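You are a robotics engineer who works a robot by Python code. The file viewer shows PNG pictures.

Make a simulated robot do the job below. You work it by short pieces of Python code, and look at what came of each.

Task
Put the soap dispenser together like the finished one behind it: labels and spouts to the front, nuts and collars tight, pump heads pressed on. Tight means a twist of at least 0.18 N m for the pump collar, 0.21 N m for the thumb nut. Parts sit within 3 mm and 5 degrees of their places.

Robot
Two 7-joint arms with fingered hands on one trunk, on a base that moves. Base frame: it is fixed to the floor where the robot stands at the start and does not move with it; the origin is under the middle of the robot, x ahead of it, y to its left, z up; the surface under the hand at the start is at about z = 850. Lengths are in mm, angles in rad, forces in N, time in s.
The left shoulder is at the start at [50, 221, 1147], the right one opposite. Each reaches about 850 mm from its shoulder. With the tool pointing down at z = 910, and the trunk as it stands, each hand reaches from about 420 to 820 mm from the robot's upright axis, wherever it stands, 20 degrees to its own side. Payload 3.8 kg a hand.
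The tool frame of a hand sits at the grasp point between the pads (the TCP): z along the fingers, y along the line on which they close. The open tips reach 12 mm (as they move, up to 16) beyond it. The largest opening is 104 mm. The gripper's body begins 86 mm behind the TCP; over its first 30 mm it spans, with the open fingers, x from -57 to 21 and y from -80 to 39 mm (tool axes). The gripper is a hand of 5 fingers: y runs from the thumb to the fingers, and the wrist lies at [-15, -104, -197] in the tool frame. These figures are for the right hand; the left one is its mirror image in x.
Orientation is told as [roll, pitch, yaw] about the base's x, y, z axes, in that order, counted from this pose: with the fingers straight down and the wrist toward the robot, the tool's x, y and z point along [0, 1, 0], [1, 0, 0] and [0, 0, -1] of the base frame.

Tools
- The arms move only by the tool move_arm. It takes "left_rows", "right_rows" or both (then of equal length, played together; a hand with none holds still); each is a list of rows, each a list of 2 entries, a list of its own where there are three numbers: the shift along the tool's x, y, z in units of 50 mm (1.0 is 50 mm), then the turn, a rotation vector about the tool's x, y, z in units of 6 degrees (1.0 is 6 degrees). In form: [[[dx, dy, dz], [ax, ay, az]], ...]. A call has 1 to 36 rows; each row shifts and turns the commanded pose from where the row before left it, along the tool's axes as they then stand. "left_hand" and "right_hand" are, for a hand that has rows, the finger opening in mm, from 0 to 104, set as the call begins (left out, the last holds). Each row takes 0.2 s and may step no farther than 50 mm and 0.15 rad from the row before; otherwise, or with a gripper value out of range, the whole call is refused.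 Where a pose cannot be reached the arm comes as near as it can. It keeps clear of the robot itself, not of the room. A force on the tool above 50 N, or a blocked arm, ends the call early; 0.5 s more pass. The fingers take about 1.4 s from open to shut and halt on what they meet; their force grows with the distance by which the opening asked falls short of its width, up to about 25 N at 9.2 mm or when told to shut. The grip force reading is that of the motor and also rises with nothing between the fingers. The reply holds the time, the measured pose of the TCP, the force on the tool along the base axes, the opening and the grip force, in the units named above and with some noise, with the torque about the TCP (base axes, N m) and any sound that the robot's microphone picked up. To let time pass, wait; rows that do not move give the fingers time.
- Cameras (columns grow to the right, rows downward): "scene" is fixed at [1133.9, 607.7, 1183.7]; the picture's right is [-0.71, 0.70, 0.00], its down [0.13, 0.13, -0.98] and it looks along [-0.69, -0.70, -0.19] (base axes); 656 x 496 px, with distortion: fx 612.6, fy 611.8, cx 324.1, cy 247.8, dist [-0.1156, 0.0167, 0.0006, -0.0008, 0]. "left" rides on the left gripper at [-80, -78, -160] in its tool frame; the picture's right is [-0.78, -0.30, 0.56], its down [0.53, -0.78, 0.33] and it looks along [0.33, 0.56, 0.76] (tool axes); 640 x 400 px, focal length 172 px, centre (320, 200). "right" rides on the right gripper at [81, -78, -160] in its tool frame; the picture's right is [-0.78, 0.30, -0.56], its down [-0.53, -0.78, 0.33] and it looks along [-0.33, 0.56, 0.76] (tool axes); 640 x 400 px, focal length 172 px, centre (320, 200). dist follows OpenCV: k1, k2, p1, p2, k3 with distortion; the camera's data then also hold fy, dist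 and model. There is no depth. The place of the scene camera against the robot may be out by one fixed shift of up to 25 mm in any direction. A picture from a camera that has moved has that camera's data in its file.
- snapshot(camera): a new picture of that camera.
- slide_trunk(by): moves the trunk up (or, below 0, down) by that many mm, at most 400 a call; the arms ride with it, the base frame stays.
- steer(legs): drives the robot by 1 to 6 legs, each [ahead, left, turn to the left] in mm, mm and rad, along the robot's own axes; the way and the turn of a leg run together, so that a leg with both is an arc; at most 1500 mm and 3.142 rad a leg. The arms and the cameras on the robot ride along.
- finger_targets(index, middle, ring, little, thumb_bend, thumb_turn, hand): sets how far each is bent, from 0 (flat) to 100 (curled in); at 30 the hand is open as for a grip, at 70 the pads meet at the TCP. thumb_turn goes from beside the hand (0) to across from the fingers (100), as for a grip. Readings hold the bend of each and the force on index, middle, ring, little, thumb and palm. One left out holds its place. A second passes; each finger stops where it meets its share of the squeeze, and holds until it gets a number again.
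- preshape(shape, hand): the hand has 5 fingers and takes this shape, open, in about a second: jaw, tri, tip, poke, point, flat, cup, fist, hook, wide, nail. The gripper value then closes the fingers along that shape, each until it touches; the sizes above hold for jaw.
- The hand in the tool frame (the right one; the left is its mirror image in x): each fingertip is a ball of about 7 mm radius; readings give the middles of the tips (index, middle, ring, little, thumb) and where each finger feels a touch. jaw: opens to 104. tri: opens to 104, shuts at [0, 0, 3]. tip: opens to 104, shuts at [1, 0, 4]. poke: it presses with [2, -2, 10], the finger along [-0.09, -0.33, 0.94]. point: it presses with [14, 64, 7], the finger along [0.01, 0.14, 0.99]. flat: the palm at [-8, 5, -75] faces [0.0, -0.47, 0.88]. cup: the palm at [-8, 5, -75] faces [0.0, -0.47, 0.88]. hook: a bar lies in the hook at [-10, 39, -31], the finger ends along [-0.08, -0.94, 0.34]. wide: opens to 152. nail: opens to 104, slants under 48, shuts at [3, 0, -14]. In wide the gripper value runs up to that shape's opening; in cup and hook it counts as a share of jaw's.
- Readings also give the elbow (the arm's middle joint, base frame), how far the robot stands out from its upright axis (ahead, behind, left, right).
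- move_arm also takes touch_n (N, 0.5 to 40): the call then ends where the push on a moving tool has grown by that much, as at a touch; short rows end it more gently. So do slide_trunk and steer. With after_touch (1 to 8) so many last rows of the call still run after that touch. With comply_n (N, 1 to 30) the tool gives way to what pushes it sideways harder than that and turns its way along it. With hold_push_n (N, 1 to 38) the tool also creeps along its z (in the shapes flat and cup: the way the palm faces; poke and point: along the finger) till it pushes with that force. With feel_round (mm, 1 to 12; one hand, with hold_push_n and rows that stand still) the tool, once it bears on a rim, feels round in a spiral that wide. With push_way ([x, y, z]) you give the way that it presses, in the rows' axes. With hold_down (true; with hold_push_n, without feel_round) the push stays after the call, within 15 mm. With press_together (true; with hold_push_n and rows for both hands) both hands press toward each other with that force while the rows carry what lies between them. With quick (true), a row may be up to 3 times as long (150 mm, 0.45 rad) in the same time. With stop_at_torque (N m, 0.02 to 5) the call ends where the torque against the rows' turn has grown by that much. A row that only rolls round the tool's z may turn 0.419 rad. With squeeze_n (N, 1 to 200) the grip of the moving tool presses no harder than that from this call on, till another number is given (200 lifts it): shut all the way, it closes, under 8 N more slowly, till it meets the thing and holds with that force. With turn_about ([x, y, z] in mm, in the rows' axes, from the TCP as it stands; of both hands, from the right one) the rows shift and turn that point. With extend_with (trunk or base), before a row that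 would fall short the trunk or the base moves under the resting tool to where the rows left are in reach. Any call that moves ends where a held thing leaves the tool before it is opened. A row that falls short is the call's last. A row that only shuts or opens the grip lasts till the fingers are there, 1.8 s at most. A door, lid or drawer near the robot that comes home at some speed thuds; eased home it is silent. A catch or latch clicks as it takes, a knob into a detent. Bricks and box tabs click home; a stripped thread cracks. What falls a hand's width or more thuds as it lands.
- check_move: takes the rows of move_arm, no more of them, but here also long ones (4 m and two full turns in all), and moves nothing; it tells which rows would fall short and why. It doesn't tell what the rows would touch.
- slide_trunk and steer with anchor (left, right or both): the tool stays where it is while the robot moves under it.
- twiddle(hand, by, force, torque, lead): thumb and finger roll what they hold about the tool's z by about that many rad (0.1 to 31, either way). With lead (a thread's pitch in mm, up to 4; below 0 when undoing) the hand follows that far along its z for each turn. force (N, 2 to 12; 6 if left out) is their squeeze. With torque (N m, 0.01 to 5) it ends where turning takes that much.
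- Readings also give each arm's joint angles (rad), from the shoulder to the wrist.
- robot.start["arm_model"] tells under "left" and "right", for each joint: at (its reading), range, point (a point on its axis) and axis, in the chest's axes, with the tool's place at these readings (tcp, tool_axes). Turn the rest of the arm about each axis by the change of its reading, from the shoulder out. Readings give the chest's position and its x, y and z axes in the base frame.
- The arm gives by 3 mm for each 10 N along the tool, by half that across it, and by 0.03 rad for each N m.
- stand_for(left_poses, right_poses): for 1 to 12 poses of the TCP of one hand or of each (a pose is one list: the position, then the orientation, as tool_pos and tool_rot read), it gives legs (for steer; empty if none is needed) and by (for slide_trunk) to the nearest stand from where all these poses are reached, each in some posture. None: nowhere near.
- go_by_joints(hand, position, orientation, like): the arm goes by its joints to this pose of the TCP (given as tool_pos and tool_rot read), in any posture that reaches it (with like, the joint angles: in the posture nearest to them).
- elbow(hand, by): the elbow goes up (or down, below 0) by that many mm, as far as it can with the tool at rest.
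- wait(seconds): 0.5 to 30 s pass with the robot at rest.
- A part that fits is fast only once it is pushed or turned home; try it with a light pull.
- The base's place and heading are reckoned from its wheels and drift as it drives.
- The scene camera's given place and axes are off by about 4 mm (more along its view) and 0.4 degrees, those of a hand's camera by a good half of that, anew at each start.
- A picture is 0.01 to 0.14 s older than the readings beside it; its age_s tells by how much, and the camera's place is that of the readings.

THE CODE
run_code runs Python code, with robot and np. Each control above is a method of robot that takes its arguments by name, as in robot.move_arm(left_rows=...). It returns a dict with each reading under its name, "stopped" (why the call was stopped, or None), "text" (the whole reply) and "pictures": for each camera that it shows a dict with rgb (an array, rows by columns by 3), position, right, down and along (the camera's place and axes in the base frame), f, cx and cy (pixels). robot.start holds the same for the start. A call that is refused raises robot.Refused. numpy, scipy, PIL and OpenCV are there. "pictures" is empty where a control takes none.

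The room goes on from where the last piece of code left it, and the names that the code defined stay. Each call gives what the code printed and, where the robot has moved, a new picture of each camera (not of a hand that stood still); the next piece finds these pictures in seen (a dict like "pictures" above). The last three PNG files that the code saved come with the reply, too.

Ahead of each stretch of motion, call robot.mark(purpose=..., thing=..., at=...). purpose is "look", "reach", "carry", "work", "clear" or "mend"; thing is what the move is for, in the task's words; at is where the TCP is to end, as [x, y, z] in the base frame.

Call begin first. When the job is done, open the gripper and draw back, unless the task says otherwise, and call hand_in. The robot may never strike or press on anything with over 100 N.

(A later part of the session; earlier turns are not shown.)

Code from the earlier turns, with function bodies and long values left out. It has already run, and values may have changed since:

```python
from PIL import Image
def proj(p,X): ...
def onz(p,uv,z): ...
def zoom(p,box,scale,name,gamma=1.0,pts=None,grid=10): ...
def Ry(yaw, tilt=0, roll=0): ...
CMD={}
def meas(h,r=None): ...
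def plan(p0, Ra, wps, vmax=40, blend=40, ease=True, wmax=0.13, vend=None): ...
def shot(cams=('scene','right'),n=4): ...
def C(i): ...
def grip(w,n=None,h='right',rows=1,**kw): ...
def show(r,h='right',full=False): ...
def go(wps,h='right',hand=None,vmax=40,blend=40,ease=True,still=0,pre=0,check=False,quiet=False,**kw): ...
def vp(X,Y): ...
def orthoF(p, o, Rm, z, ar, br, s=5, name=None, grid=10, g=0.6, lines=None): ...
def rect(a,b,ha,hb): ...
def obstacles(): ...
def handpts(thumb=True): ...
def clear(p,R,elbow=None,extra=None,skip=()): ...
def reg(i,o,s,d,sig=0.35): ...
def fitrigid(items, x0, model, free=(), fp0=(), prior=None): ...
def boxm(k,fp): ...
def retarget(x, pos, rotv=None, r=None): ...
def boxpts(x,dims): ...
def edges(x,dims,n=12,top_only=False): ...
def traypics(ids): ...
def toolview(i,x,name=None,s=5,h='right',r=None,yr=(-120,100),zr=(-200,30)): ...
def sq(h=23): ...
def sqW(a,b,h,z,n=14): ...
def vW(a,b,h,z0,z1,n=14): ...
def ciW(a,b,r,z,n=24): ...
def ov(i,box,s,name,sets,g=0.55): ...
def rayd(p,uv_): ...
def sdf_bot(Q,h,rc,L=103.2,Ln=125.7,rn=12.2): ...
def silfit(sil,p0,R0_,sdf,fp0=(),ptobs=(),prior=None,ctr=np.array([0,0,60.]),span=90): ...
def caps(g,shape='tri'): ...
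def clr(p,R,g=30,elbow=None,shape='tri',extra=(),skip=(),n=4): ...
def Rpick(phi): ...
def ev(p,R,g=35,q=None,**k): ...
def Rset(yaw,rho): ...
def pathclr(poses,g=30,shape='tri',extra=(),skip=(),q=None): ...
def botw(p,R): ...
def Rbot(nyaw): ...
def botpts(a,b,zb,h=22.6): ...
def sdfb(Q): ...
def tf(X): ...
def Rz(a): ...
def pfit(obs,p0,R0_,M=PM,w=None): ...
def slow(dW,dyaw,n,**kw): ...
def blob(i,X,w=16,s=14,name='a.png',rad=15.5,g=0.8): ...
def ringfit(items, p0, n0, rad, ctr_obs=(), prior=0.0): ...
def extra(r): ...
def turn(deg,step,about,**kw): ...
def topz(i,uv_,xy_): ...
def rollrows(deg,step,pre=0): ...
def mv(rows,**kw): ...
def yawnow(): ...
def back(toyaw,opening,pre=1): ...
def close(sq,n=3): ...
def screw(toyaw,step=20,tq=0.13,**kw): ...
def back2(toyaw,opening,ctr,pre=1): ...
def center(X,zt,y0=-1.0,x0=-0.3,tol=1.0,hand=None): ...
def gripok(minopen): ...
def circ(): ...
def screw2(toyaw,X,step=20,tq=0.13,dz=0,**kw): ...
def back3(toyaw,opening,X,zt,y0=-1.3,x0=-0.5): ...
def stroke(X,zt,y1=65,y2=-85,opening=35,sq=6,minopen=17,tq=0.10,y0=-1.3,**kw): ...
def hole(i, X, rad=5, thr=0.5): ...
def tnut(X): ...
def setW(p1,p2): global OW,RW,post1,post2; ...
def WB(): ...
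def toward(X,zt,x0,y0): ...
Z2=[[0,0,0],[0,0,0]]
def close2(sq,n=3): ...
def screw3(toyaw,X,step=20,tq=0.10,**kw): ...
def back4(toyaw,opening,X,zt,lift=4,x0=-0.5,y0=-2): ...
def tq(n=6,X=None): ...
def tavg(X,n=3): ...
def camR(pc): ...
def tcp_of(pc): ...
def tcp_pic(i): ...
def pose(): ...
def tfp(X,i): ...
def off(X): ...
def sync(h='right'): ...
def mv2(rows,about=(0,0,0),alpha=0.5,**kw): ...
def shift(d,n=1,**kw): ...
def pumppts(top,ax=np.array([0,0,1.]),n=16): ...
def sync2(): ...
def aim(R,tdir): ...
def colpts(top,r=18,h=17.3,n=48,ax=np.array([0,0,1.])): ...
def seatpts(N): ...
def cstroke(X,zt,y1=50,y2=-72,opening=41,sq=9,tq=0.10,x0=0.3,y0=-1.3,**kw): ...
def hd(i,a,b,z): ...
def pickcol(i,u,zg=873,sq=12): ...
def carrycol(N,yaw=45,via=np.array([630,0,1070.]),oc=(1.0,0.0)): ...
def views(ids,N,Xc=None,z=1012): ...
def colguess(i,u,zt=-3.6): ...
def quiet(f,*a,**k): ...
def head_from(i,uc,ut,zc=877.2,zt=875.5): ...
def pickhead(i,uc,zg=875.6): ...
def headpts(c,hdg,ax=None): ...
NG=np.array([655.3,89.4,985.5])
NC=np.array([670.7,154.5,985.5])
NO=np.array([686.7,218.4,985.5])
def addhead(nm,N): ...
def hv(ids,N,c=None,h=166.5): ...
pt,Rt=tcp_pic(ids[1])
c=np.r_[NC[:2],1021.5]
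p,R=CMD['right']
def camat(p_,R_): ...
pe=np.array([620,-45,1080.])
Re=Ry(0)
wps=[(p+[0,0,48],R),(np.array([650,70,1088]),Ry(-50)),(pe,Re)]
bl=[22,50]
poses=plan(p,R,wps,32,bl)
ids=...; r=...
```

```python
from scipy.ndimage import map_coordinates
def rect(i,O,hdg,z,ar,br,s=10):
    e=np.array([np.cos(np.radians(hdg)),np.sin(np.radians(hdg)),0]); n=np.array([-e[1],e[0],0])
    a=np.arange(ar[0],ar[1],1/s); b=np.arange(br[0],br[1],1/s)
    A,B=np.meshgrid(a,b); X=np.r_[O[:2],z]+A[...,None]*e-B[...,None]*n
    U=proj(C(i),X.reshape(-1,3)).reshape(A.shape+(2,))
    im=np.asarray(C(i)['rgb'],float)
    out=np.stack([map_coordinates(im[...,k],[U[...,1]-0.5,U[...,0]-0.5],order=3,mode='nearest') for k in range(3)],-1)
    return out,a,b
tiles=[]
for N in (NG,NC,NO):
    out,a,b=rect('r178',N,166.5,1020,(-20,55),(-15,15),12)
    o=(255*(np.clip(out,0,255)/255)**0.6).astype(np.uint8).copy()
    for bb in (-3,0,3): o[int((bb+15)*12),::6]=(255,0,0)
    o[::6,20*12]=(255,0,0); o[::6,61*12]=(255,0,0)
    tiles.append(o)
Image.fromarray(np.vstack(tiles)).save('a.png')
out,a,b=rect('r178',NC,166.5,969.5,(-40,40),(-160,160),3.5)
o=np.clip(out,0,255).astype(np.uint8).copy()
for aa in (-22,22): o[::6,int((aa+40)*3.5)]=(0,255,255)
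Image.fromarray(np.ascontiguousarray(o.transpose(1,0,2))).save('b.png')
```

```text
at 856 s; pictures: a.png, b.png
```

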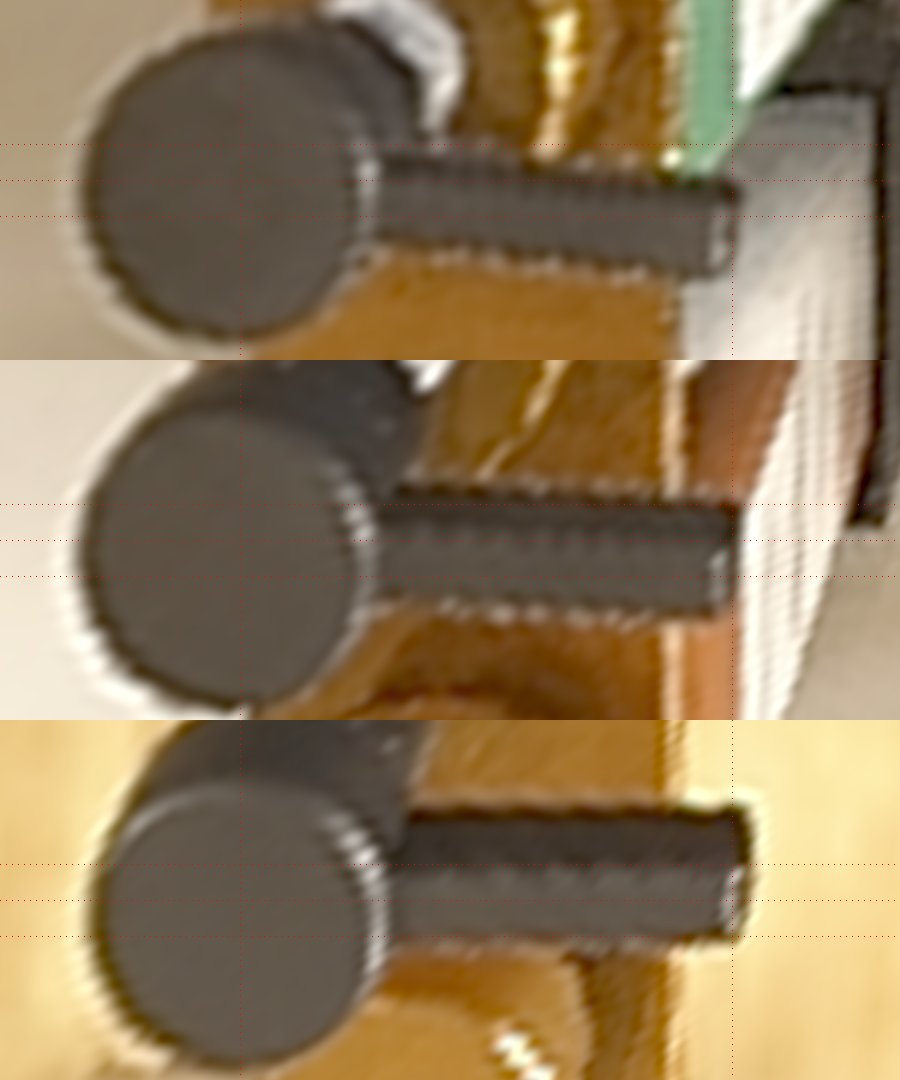

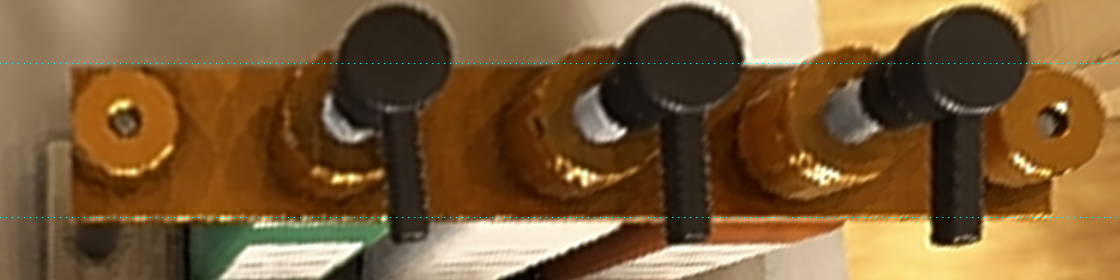

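```python
from scipy.ndimage import gaussian_filter
def spoutfit(i,N,z=1020,ar=(16,38),show_=False):
    out,a,b=rect(i,N,166.5,z,ar,(-14,14),10)
    g=gaussian_filter(out[...,0]*0.6+out[...,1]*0.4,(2,6))
    core=np.percentile(g[(b>-1)&(b<5)],30)
    res=[]
    for sgn in (-1,1):
        pts=[]
        for k in range(5,len(a)-5,4):
            col=g[:,k]; m=(b>-2)&(b<5); j0=np.where(m)[0][np.argmin(col[m])]
            j=j0
            while 0<j<len(b)-1 and col[j]<core+22: j+=sgn
            if 0<j<len(b)-1: pts.append((a[k],b[j]))
        pts=np.array(pts)
        if len(pts)>5:
            w=np.ones(len(pts))
            for _ in range(8):
                co=np.polyfit(pts[:,0],pts[:,1],1,w=w); e=np.abs(np.polyval(co,pts[:,0])-pts[:,1]); w=1/(1+(e/0.25)**2)
            res.append((round(-np.degrees(np.arctan(co[0])),1),round(np.polyval(co,27),1),round(np.median(e),2)))
    return res
for N in (NG,NC,NO): print(spoutfit('r178',N))
print('orange earlier',spoutfit('r175',NO))
for y in (30,38,45,52,60):
    print(y,clr(np.r_[NG[:2],1019.],Ry(y),34,None,'tri',skip=('greenH','greenP','greenB'),n=5))
for y in (38,45,52,60):
    print('cream',y,clr(np.r_[NC[:2],1019.],Ry(y),34,None,'tri',skip=('creamH','creamP','creamB'),n=5))
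```

```text
[(-20.1, -2.7, 1.3), (-7.0, 6.9, 0.09)]
[(-5.3, -4.6, 0.16), (-3.4, 5.8, 0.11)]
[(-0.6, -8.1, 0.06), (0.4, 3.6, 0.09)]
orange earlier [(0.5, -3.9, 0.04), (5.9, 3.2, 0.46)]
30 [('greenS1', 12), ('greenS2', 13), ('greenS0', 13), ('greenS3', 15), ('creamH', 18)]
38 [('creamH', 12), ('greenS1', 15), ('greenS0', 15), ('greenS2', 17), ('greenS3', 20)]
45 [('creamH', 7), ('greenS0', 18), ('greenS1', 18), ('creamP', 19), ('creamN', 20)]
52 [('creamH', 4), ('creamP', 15), ('creamN', 19), ('greenS0', 20), ('greenN', 20)]
60 [('creamH', 1), ('creamP', 13), ('creamS0', 18), ('creamN', 19), ('creamB', 20)]
cream 38 [('orangeH', 11), ('creamS1', 15), ('creamS0', 15), ('creamS2', 17), ('creamS3', 20)]
cream 45 [('orangeH', 6), ('creamS0', 18), ('orangeP', 18), ('creamS1', 18), ('orangeN', 20)]
cream 52 [('orangeH', 3), ('orangeP', 15), ('greenH', 16), ('orangeN', 19), ('creamS0', 20)]
cream 60 [('orangeH', 0), ('orangeP', 12), ('greenH', 13), ('orangeS0', 17), ('orangeN', 18)]
at 856 s; pictures: none, as the robot has not moved
```

```python
Rg=Ry(40); hv_=np.r_[NG[:2],1044.]
wps=[(np.r_[hv_[:2]+[-2,-10],1072],Ry(37)),(hv_,Rg)]
p,R=CMD['right']; pathclr(plan(p,R,wps,32,25),34,'tri')
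robot.mark(purpose='mend',thing='pump head (spout to the front)',at=[float(NG[0]),float(NG[1]),1019.5])
r=go(wps,hand=35,vmax=32,blend=25,still=1)
ids=shot(('scene','right'))
def spouts(i,Ns=(NG,NC,NO),name='a.png',z=1020):
    tiles=[]
    for N in Ns:
        out,a,b=rect(i,N,166.5,z,(-20,55),(-15,15),12)
        o=(255*(np.clip(out,0,255)/255)**0.6).astype(np.uint8).copy()
        for bb in (-3,0,3): o[int((bb+15)*12),::6]=(255,0,0)
        o[::6,20*12]=(255,0,0); o[::6,61*12]=(255,0,0)
        tiles.append(o)
    Image.fromarray(np.vstack(tiles)).save(name)
spouts(ids[1])
ov(ids[1],(255,200,345,275),10,'b.png',headpts(np.r_[NG[:2],1021.5],166.5),g=0.8)
```

```text
margin 0.76 [('greenH', 20), ('creamH', 22), ('greenS0', 23), ('greenS1', 23), ('greenS2', 25), ('greenS3', 27), ('greenP', 32)]
t=857.7 right pos [ 655.6   88.3 1045. ] yaw/tilt/roll [39.94  0.11 -0.11] F [-0.3, -0.3, 0.3] T [0.01, -0.01, 0.01] open 33.5 grip 0.1 ff [0.0, 0.0, 0.0, 0.0, 0.0, 0.0] elbow [312.5, -172.7, 1230.8] stopped=None
    cmd-meas [-0.3  1.1 -1. ] [ 0.16 -0.01  0.06] rows 9
pics ['s179', 'r179']
at 858 s; pictures: scene, right, a.png, b.png
```

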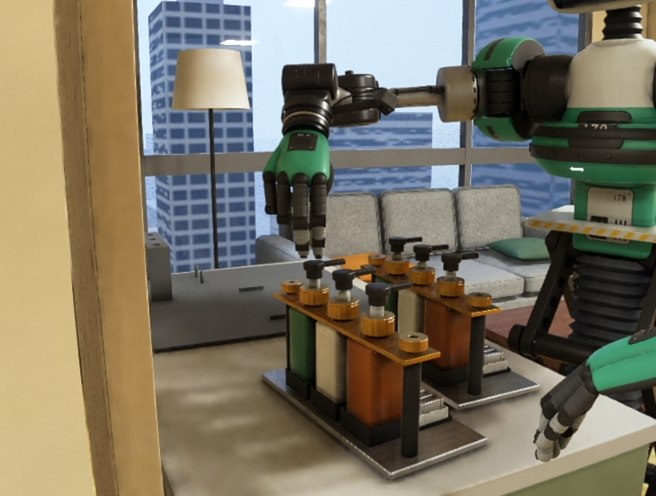

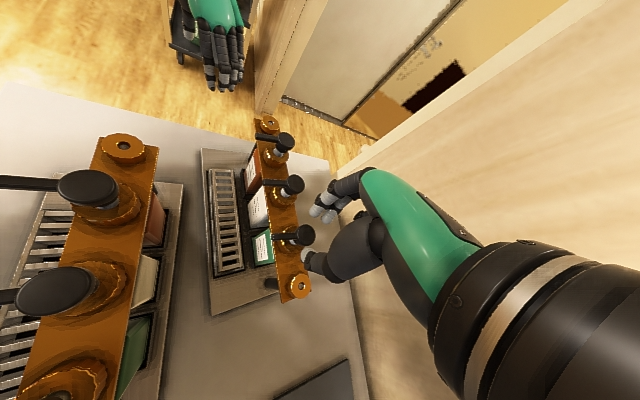

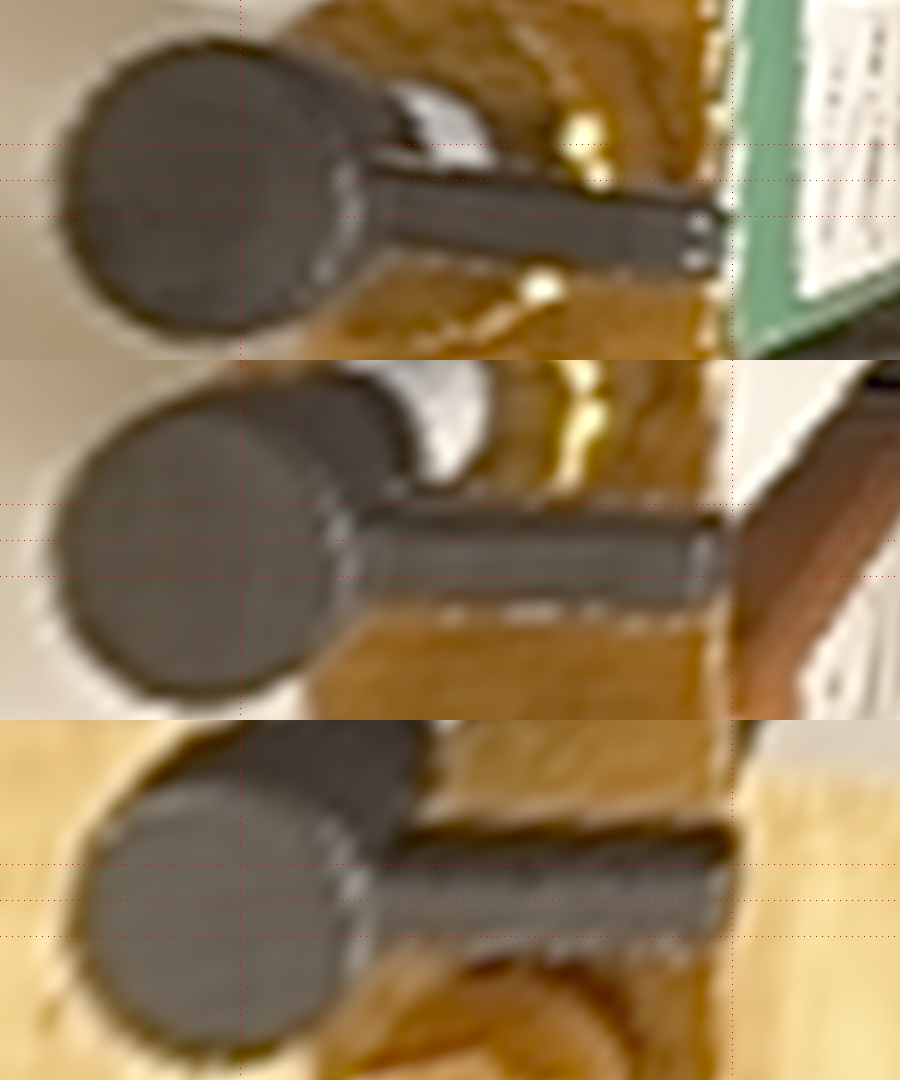

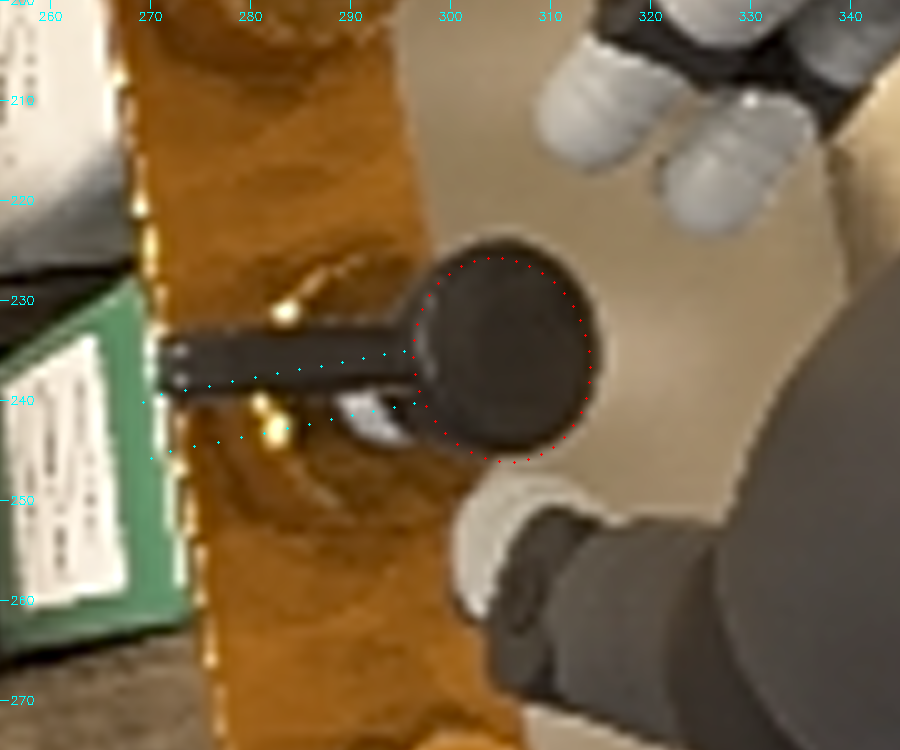

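```python
i=ids[1]
X=onz(C(i),(305.9,234.7),1021.6); o=tfp(X,i); print(X,o)
p,R=CMD['right']; z=(tcp_pic(i)[0][2]+meas('right')[0][2])/2
d=R@np.array([o[0]-0.2,o[1]+0.3,0]); d[2]=1019.8-z; print(d)
r=go([(p+[d[0],d[1],-5],R),(p+d,R)],vmax=10,blend=3,touch_n=3)
ids=shot(('right',)); i=ids[0]; print(tcp_pic(i)[0])
ov(i,(265,200,345,265),11,'b.png',headpts(X,166.5),g=0.8)
```

```text
[ 656.44   90.3  1021.6 ] [ 0.   1.7 22.9]
[  1.66   1.13 -24.94]
t=859.2 right pos [ 656.1   92.7 1019.3] yaw/tilt/roll [39.88  0.23 -0.06] F [0.1, 0.0, 0.8] T [-0.03, 0.0, -0.01] open 33.5 grip 0.0 ff [0.0, 0.0, 0.1, 0.1, 0.0, 0.0] elbow [312.7, -169.0, 1222.8] stopped=None
    cmd-meas [ 0.9 -2.2 -0.2] [ 0.19 -0.14  0.12] rows 5
pics ['r180']
[ 657.11   91.29 1019.56]
at 859 s; pictures: scene, right, b.png
```

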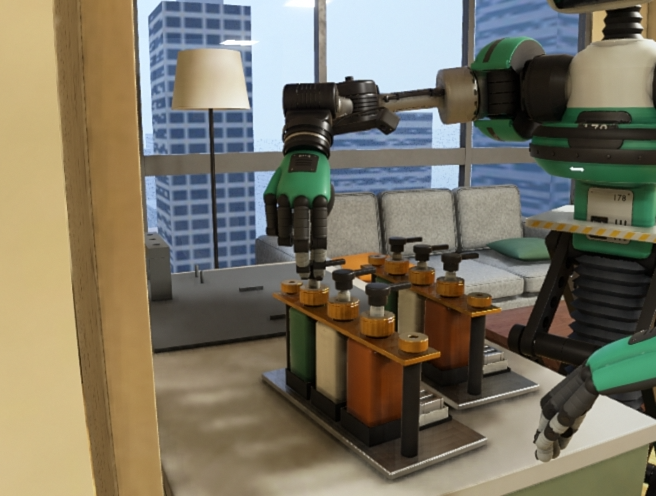

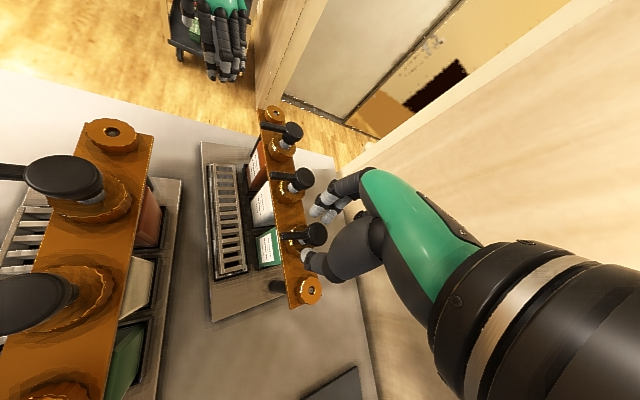

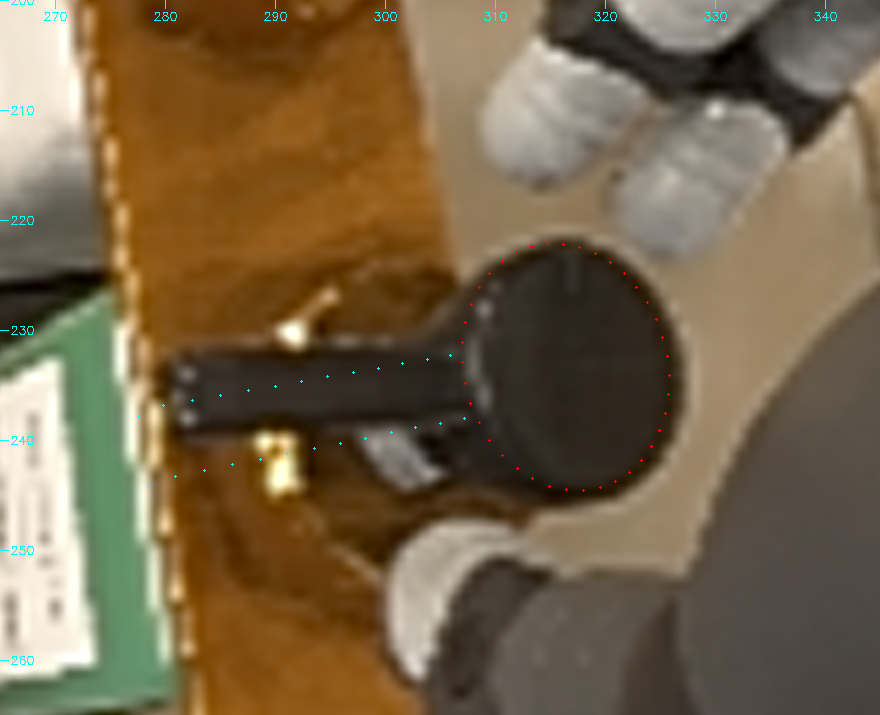

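```python
d=onz(C(i),(317.5,233.5),1021.6)-onz(C(i),(316.3,232.0),1021.6); print(d)
p,R=CMD['right']
r=go([(p+d,R)],hand=14.5,squeeze_n=11,vmax=2,ease=False,still=5); show(r,'right',True)
ids=shot(('right',)); i=ids[0]
spouts(i,(NG,),'a.png')
```

```text
[ 0.65 -2.01  0.  ]
t=860.9 right pos [ 657.1   88.5 1019.1] yaw/tilt/roll [39.88  0.11 -0.06] F [-1.3, 0.7, -0.9] T [0.01, -0.01, -0.05] open 19.5 grip 7.6 ff [4.1, 2.3, 0.0, 0.0, 6.6, 0.0] elbow [314.2, -166.6, 1220.9] stopped=None
    {'right_mean force': [-0.53, 0.35, -0.02]}
    cmd-meas [ 0.5  0.  -0. ] [ 0.12 -0.05  0.12] rows 7
t=860.9 right pos [ 657.1   88.5 1019.1] yaw/tilt/roll [39.88  0.11 -0.06] F [-1.3, 0.7, -0.9] T [0.01, -0.01, -0.05] open 19.5 grip 7.6 ff [4.1, 2.3, 0.0, 0.0, 6.6, 0.0] elbow [314.2, -166.6, 1220.9] stopped=None
    {'right_mean force': [-0.53, 0.35, -0.02], 'right_touch': [[6.8, 10.4, 3.7], [-5.0, 9.2, 2.9], None, None, [-0.2, -12.8, 2.6]]}
    tips [[9.0, 15.3, 3.7], [-8.3, 14.8, 4.0], [-24.7, -6.5, -62.4], [-36.1, -6.4, -68.0], [0.0, -18.9, 3.6]] q [1.457, 0.742, -1.443, 1.417, 1.473, -0.929, -0.037] chest [40.5, 227.4, 1255.7]
pics ['r181']
at 861 s; pictures: scene, right, a.png
```

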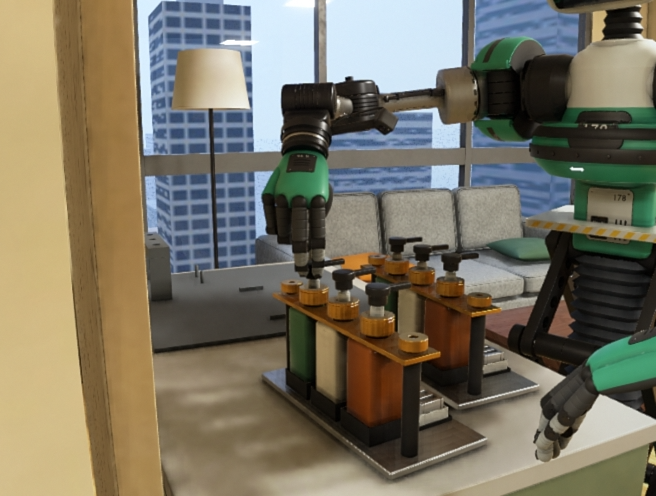

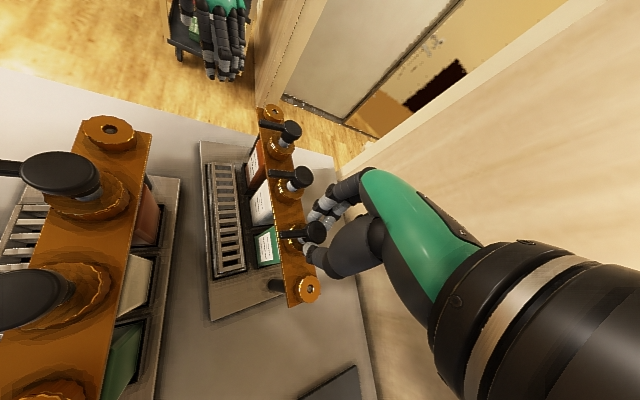

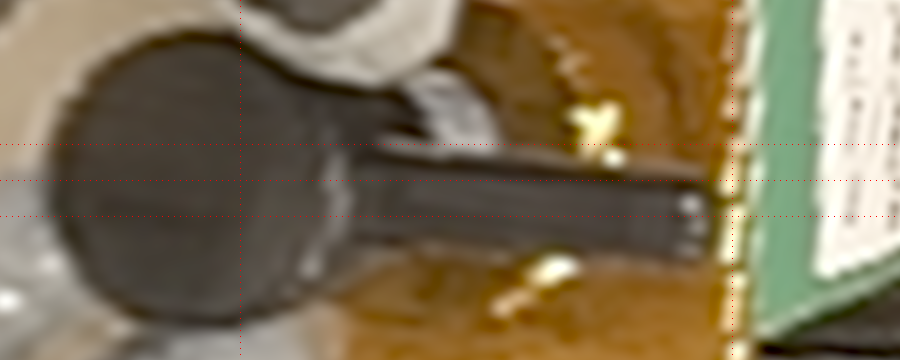

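```python
r=mv2(rollrows(-5.8,1.5)+[Z2]*2 if not callable(Z2) else rollrows(-5.8,1.5),alpha=0,stop_at_torque=0.13)
print(r['text'][:900])
ids=shot(('right',)); i=ids[0]
spouts(i,(NG,NC,NO),'a.png')
```

```text
t=862.8 right pos [ 657.5   88.7 1019.6] yaw/tilt/roll [45.61 -0.06 -0.11] F [-1.2, 0.8, 0.7] T [-0.02, 0.02, -0.04] open 19.2 grip 8.3 ff [3.9, 2.1, 0.0, 0.1, 6.5, 0.0] elbow [312.1, -166.5, 1219.1] stopped=None
    {'right_mean force': [-1.27, 0.2, 0.11]}
    true [ 658.2   89.8 1019.3] err [0.6 1.3 0.2]
t: 862.8
left_tool_pos: [662.9, 471.9, 912.8]
left_tool_rot: [0.008, 0.001, -1.484]
left_force: [-0.1, 0.1, 0.1]
left_mean force: [-0.14, -0.18, 0.18]
left_torque: [-0.01, 0.0, -0.03]
left_opening: 103.7
left_grasp_force: 0.1
left_shape: jaw
left_bend: [30.0, 30.0, 30.0, 30.0, 30.0, 97.0]
left_finger forces: [0.0, 0.0, 0.0, 0.1, 0.1, 0.0]
left_fingertips: [[-5.7, 57.5, 2.6], [11.6, 58.9, 3.6], [27.9, 60.7, 0.4], [42.6, 57.5, -18.7], [0.0, -59.4, 2.4]]
left_joint angles: [1.211, 0.37, -0.764, 0.424, 1.487, -1.47, -1.62]
left_elbow: [344.3, 534.4, 1163.5]
right_tool_pos: [657.5, 88.7, 1019.6]
right_tool_rot: [-0.002, -0.001, 0.796]
right_force: [-1.2, 0.8, 0.7]
right_mean force: [-1.27, 0.2, 0.11]
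right_torque: [-0.02, 0.02, -0.04]
right_opening: 19.2
right_grasp_force: 8.3
right_shape: tri
right_bend: [63.0, 64.0, 100.0, 100.0, 62.0, 100.0]
right_finger forces: [3.9, 2.1, 0.0, 0.1, 6.5, 0
pics ['r182']
at 863 s; pictures: scene, right, a.png
```

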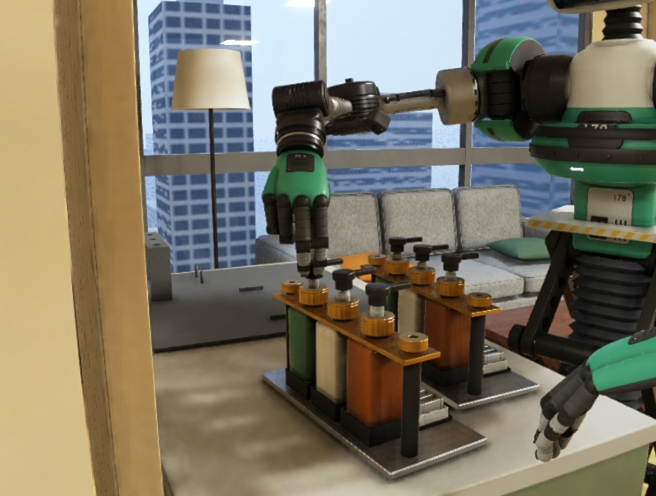

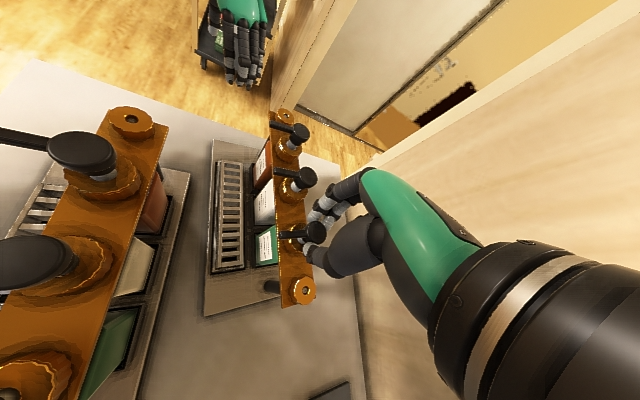

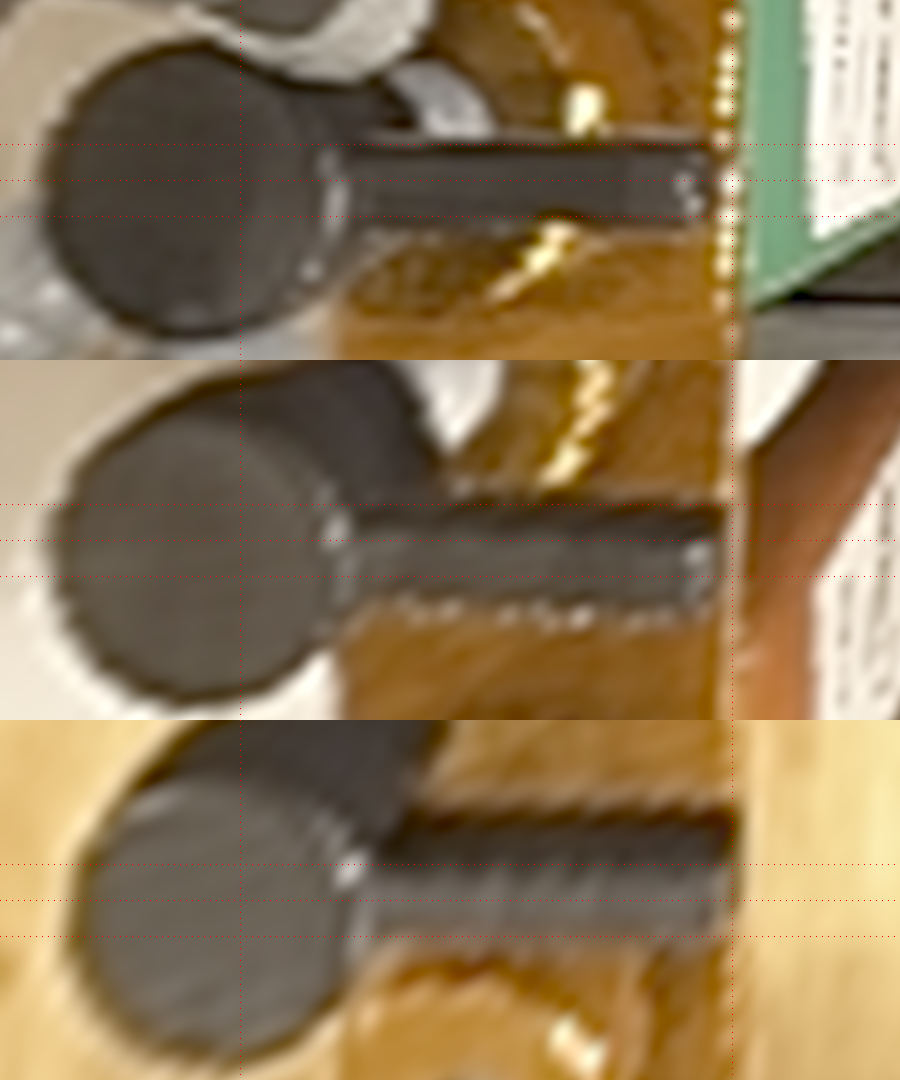

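```python
pe=np.array([620,-45,1080.])
robot.mark(purpose='clear',thing='pump head',at=[float(v) for v in pe])
r=grip(31,10,rows=3)
ids=shot(('right',)); i=ids[0]
spouts(i,(NG,NC,NO),'a.png')
p,R=CMD['right']
wps=[(p+[0,0,48],R),(pe,Ry(10))]
pathclr(plan(p,R,wps,30,22)[1:],31,'tri',skip=('greenH','greenP','greenB','greenS0'))
```

```text
t=864.6 right pos [ 657.3   89.5 1021.4] yaw/tilt/roll [45.61 -0.06 -0.11] F [0.5, 0.2, -0.1] T [0.02, -0.02, -0.01] open 29.8 grip 0.1 ff [0.0, 0.0, 0.0, 0.0, 0.0, 0.0] elbow [312.8, -165.6, 1218.3] stopped=None
    {'right_mean force': [-0.16, -0.05, -0.26]}
    tips [[8.7, 22.4, 4.3], [-9.0, 22.4, 3.8], [-25.7, -6.6, -56.4], [-36.6, -9.3, -62.1], [-0.9, -24.2, 2.4]] q [1.443, 0.726, -1.412, 1.37, 1.555, -0.949, -0.202] chest [40.6, 227.4, 1255.7]
pics ['r183']
margin 0.78 [('creamH', 28), ('greenS1', 30), ('greenS2', 32), ('greenS3', 35), ('creamP', 40), ('creamS0', 42), ('creamS1', 47)]
at 865 s; pictures: scene, right, a.png
```

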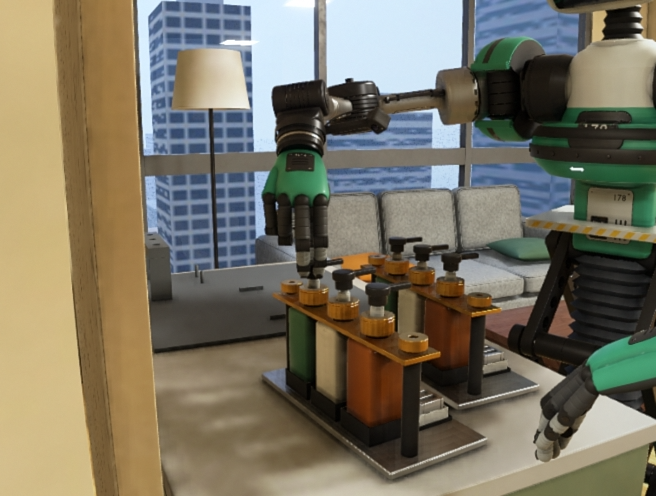

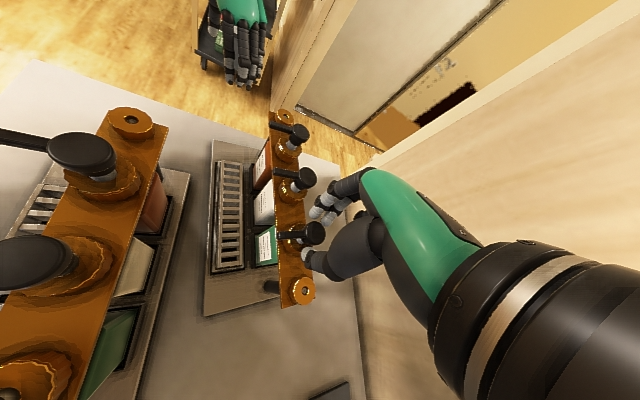

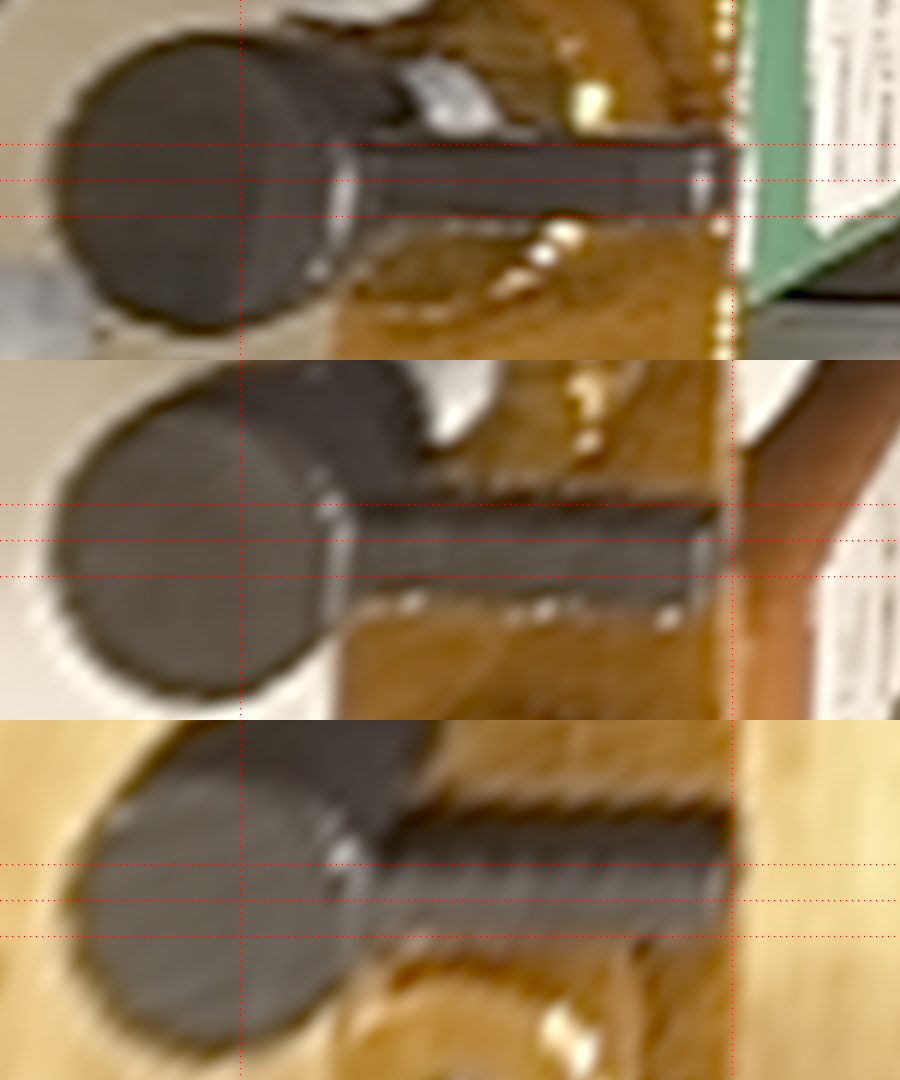

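```python
r=go([(p+[0,0,45],R)],vmax=25)
pe=np.array([600,-70,1085.])
r=go([(pe,Ry(15))],hand=80,vmax=35,still=2)
ids=shot(('scene','right','left')); i=ids[1]
spouts(i,(NG,NC,NO),'a.png')
zoom(C(ids[0]),(255,220,555,490),4,'b.png',gamma=0.8)
zoom(C(i),(60,20,300,290),4,'c.png',gamma=0.9)
print(extra(r))
```

```text
t=865.8 right pos [ 657.6   89.5 1065.9] yaw/tilt/roll [45.61 -0.06 -0.11] F [-0.9, -0.1, 0.2] T [-0.01, 0.0, -0.02] open 29.8 grip 0.1 ff [0.0, 0.1, 0.0, 0.1, 0.0, 0.0] elbow [316.2, -169.5, 1238.3] stopped=None
    cmd-meas [ 0.  -1.  -1.8] [0.04 0.12 0.19] rows 4
t=867.7 right pos [ 596.7  -69.6 1086.4] yaw/tilt/roll [15.13 -0.06 -0.06] F [0.7, -0.3, 0.0] T [-0.02, -0.02, 0.0] open 81.8 grip 0.1 ff [0.1, 0.0, 0.1, 0.1, 0.1, 0.0] elbow [208.6, -257.3, 1249.2] stopped=None
    {'right_mean force': [0.02, -0.08, -0.05]}
    cmd-meas [ 3.3 -0.4 -1.4] [ 0.04  0.07 -0.13] rows 9
pics ['s184', 'r184', 'l184']
["right joints allow a turn about the tool's z of: [2.967, -1.92]"]
at 868 s; pictures: scene, right, a.png, b.png, c.png
```

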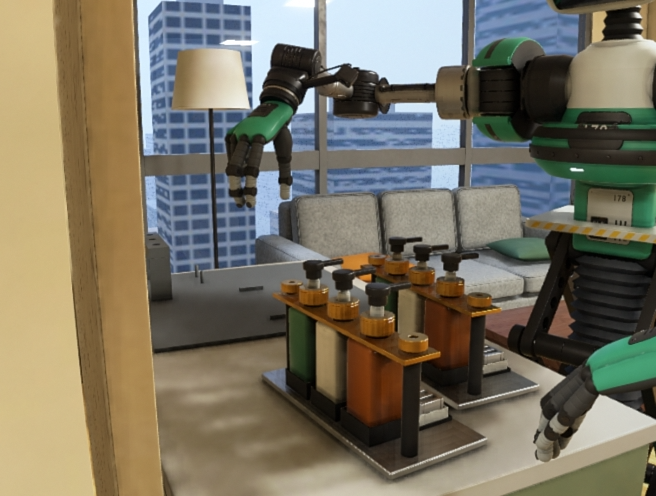

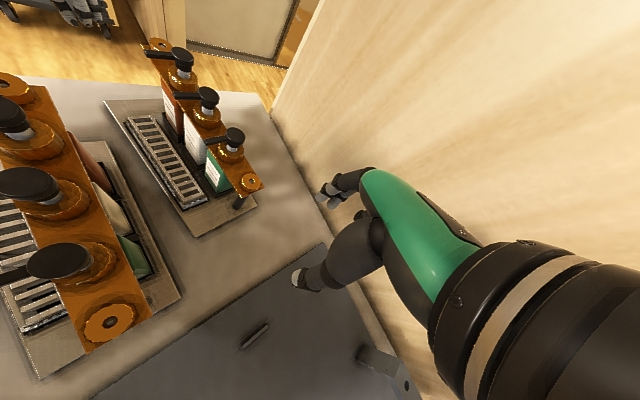

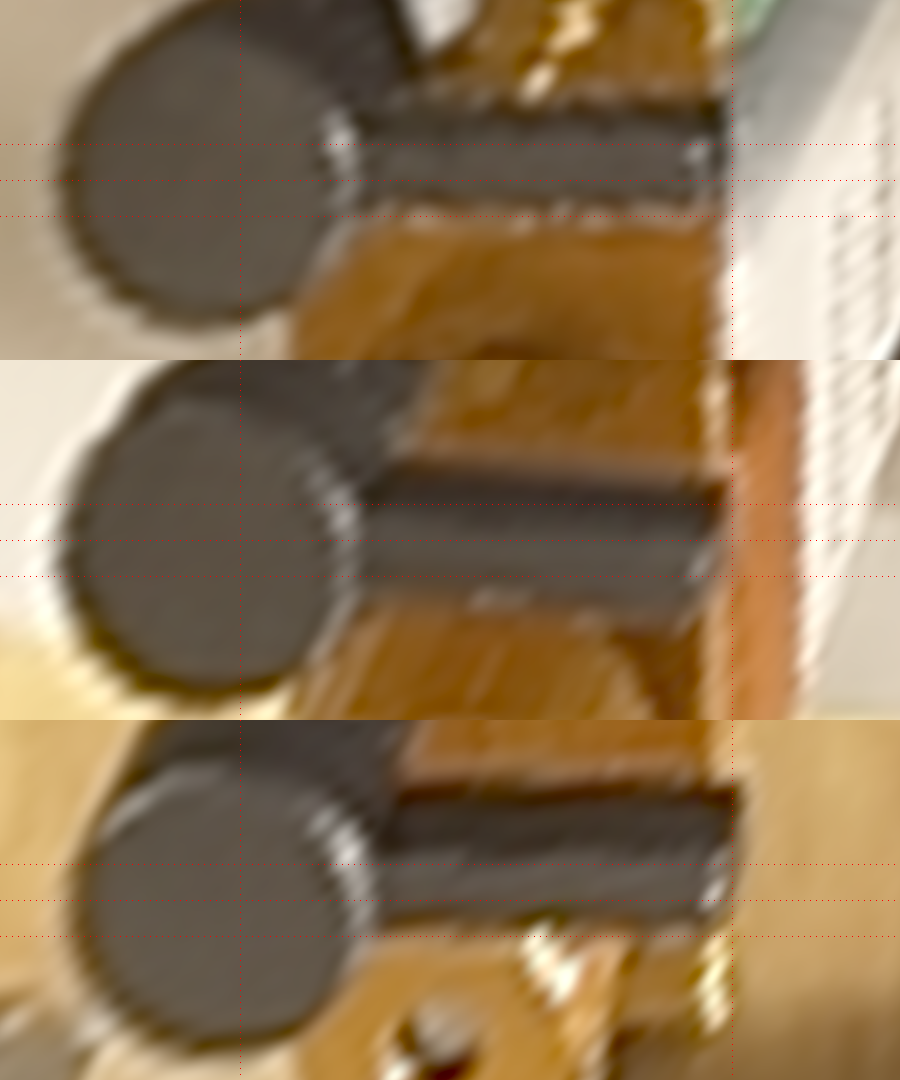

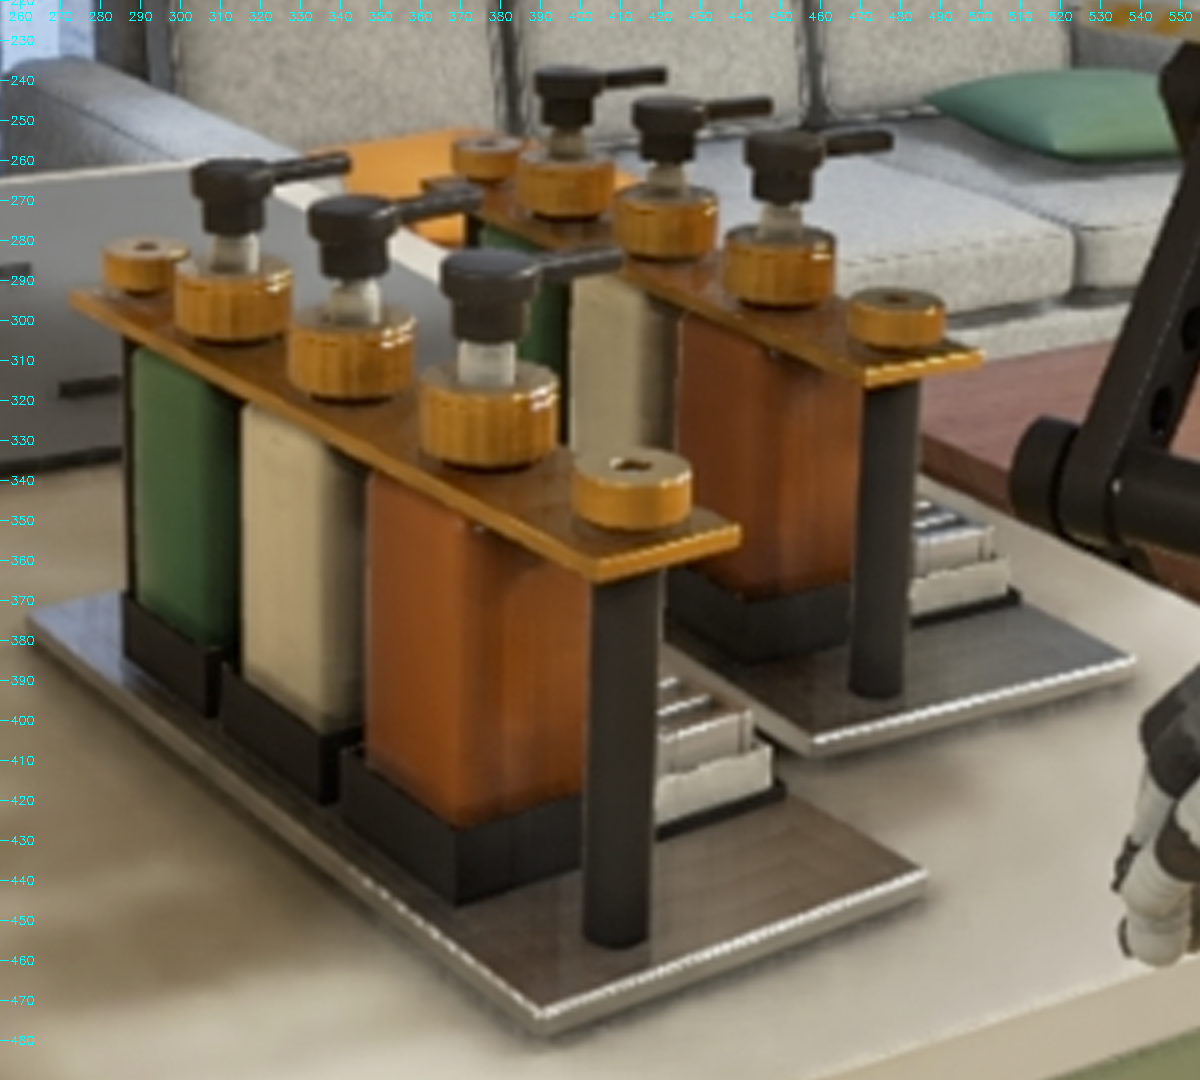

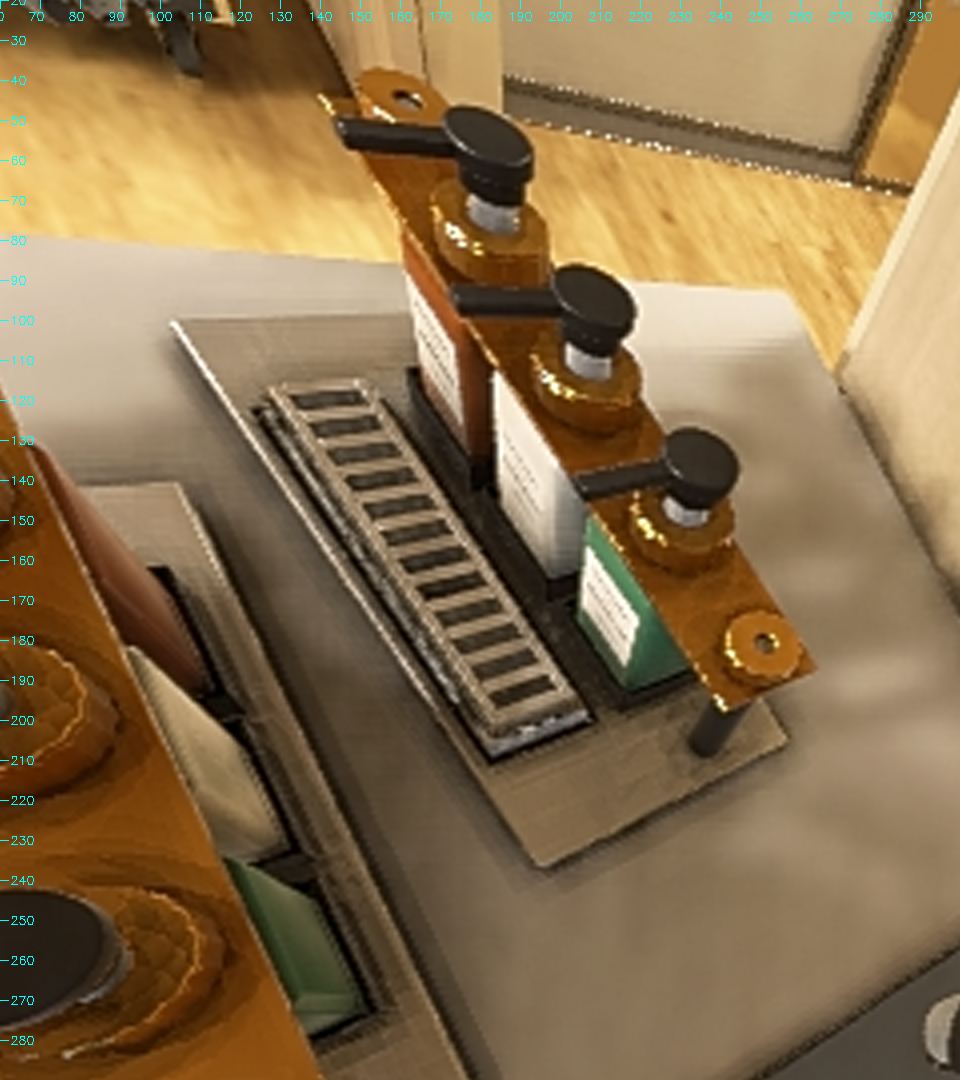

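```python
ids=shot(('scene','left'),n=8)
def headpts2(c,hdg):
    c=np.array(c,float); t=np.linspace(0,6.283,40)
    disc=[c+[12*np.cos(a),12*np.sin(a),0] for a in t]+[c+[8.5*np.cos(a),8.5*np.sin(a),-18.5] for a in t[::2]]
    e=np.array([np.cos(np.radians(hdg)),np.sin(np.radians(hdg)),0]); n=np.array([-e[1],e[0],0])
    sp=[c+e*r+n*s+[0,0,dz] for r in np.linspace(13,41,10) for s in (-3,3) for dz in (-1.5,-6.5)]
    return np.array(disc+sp)
sets=[headpts2(np.r_[N[:2],1021.5],166.5) for N in (NG,NC,NO)]
ov(ids[0],(296,250,420,312),9,'a.png',sets,g=0.7)
zoom(C(ids[0]),(296,250,420,312),9,'b.png',gamma=0.6)
ov(ids[1],(215,0,275,90),12,'c.png',sets,g=0.7)
```

```text
pics ['s185', 'l185']
at 868 s; pictures: a.png, b.png, c.png
```

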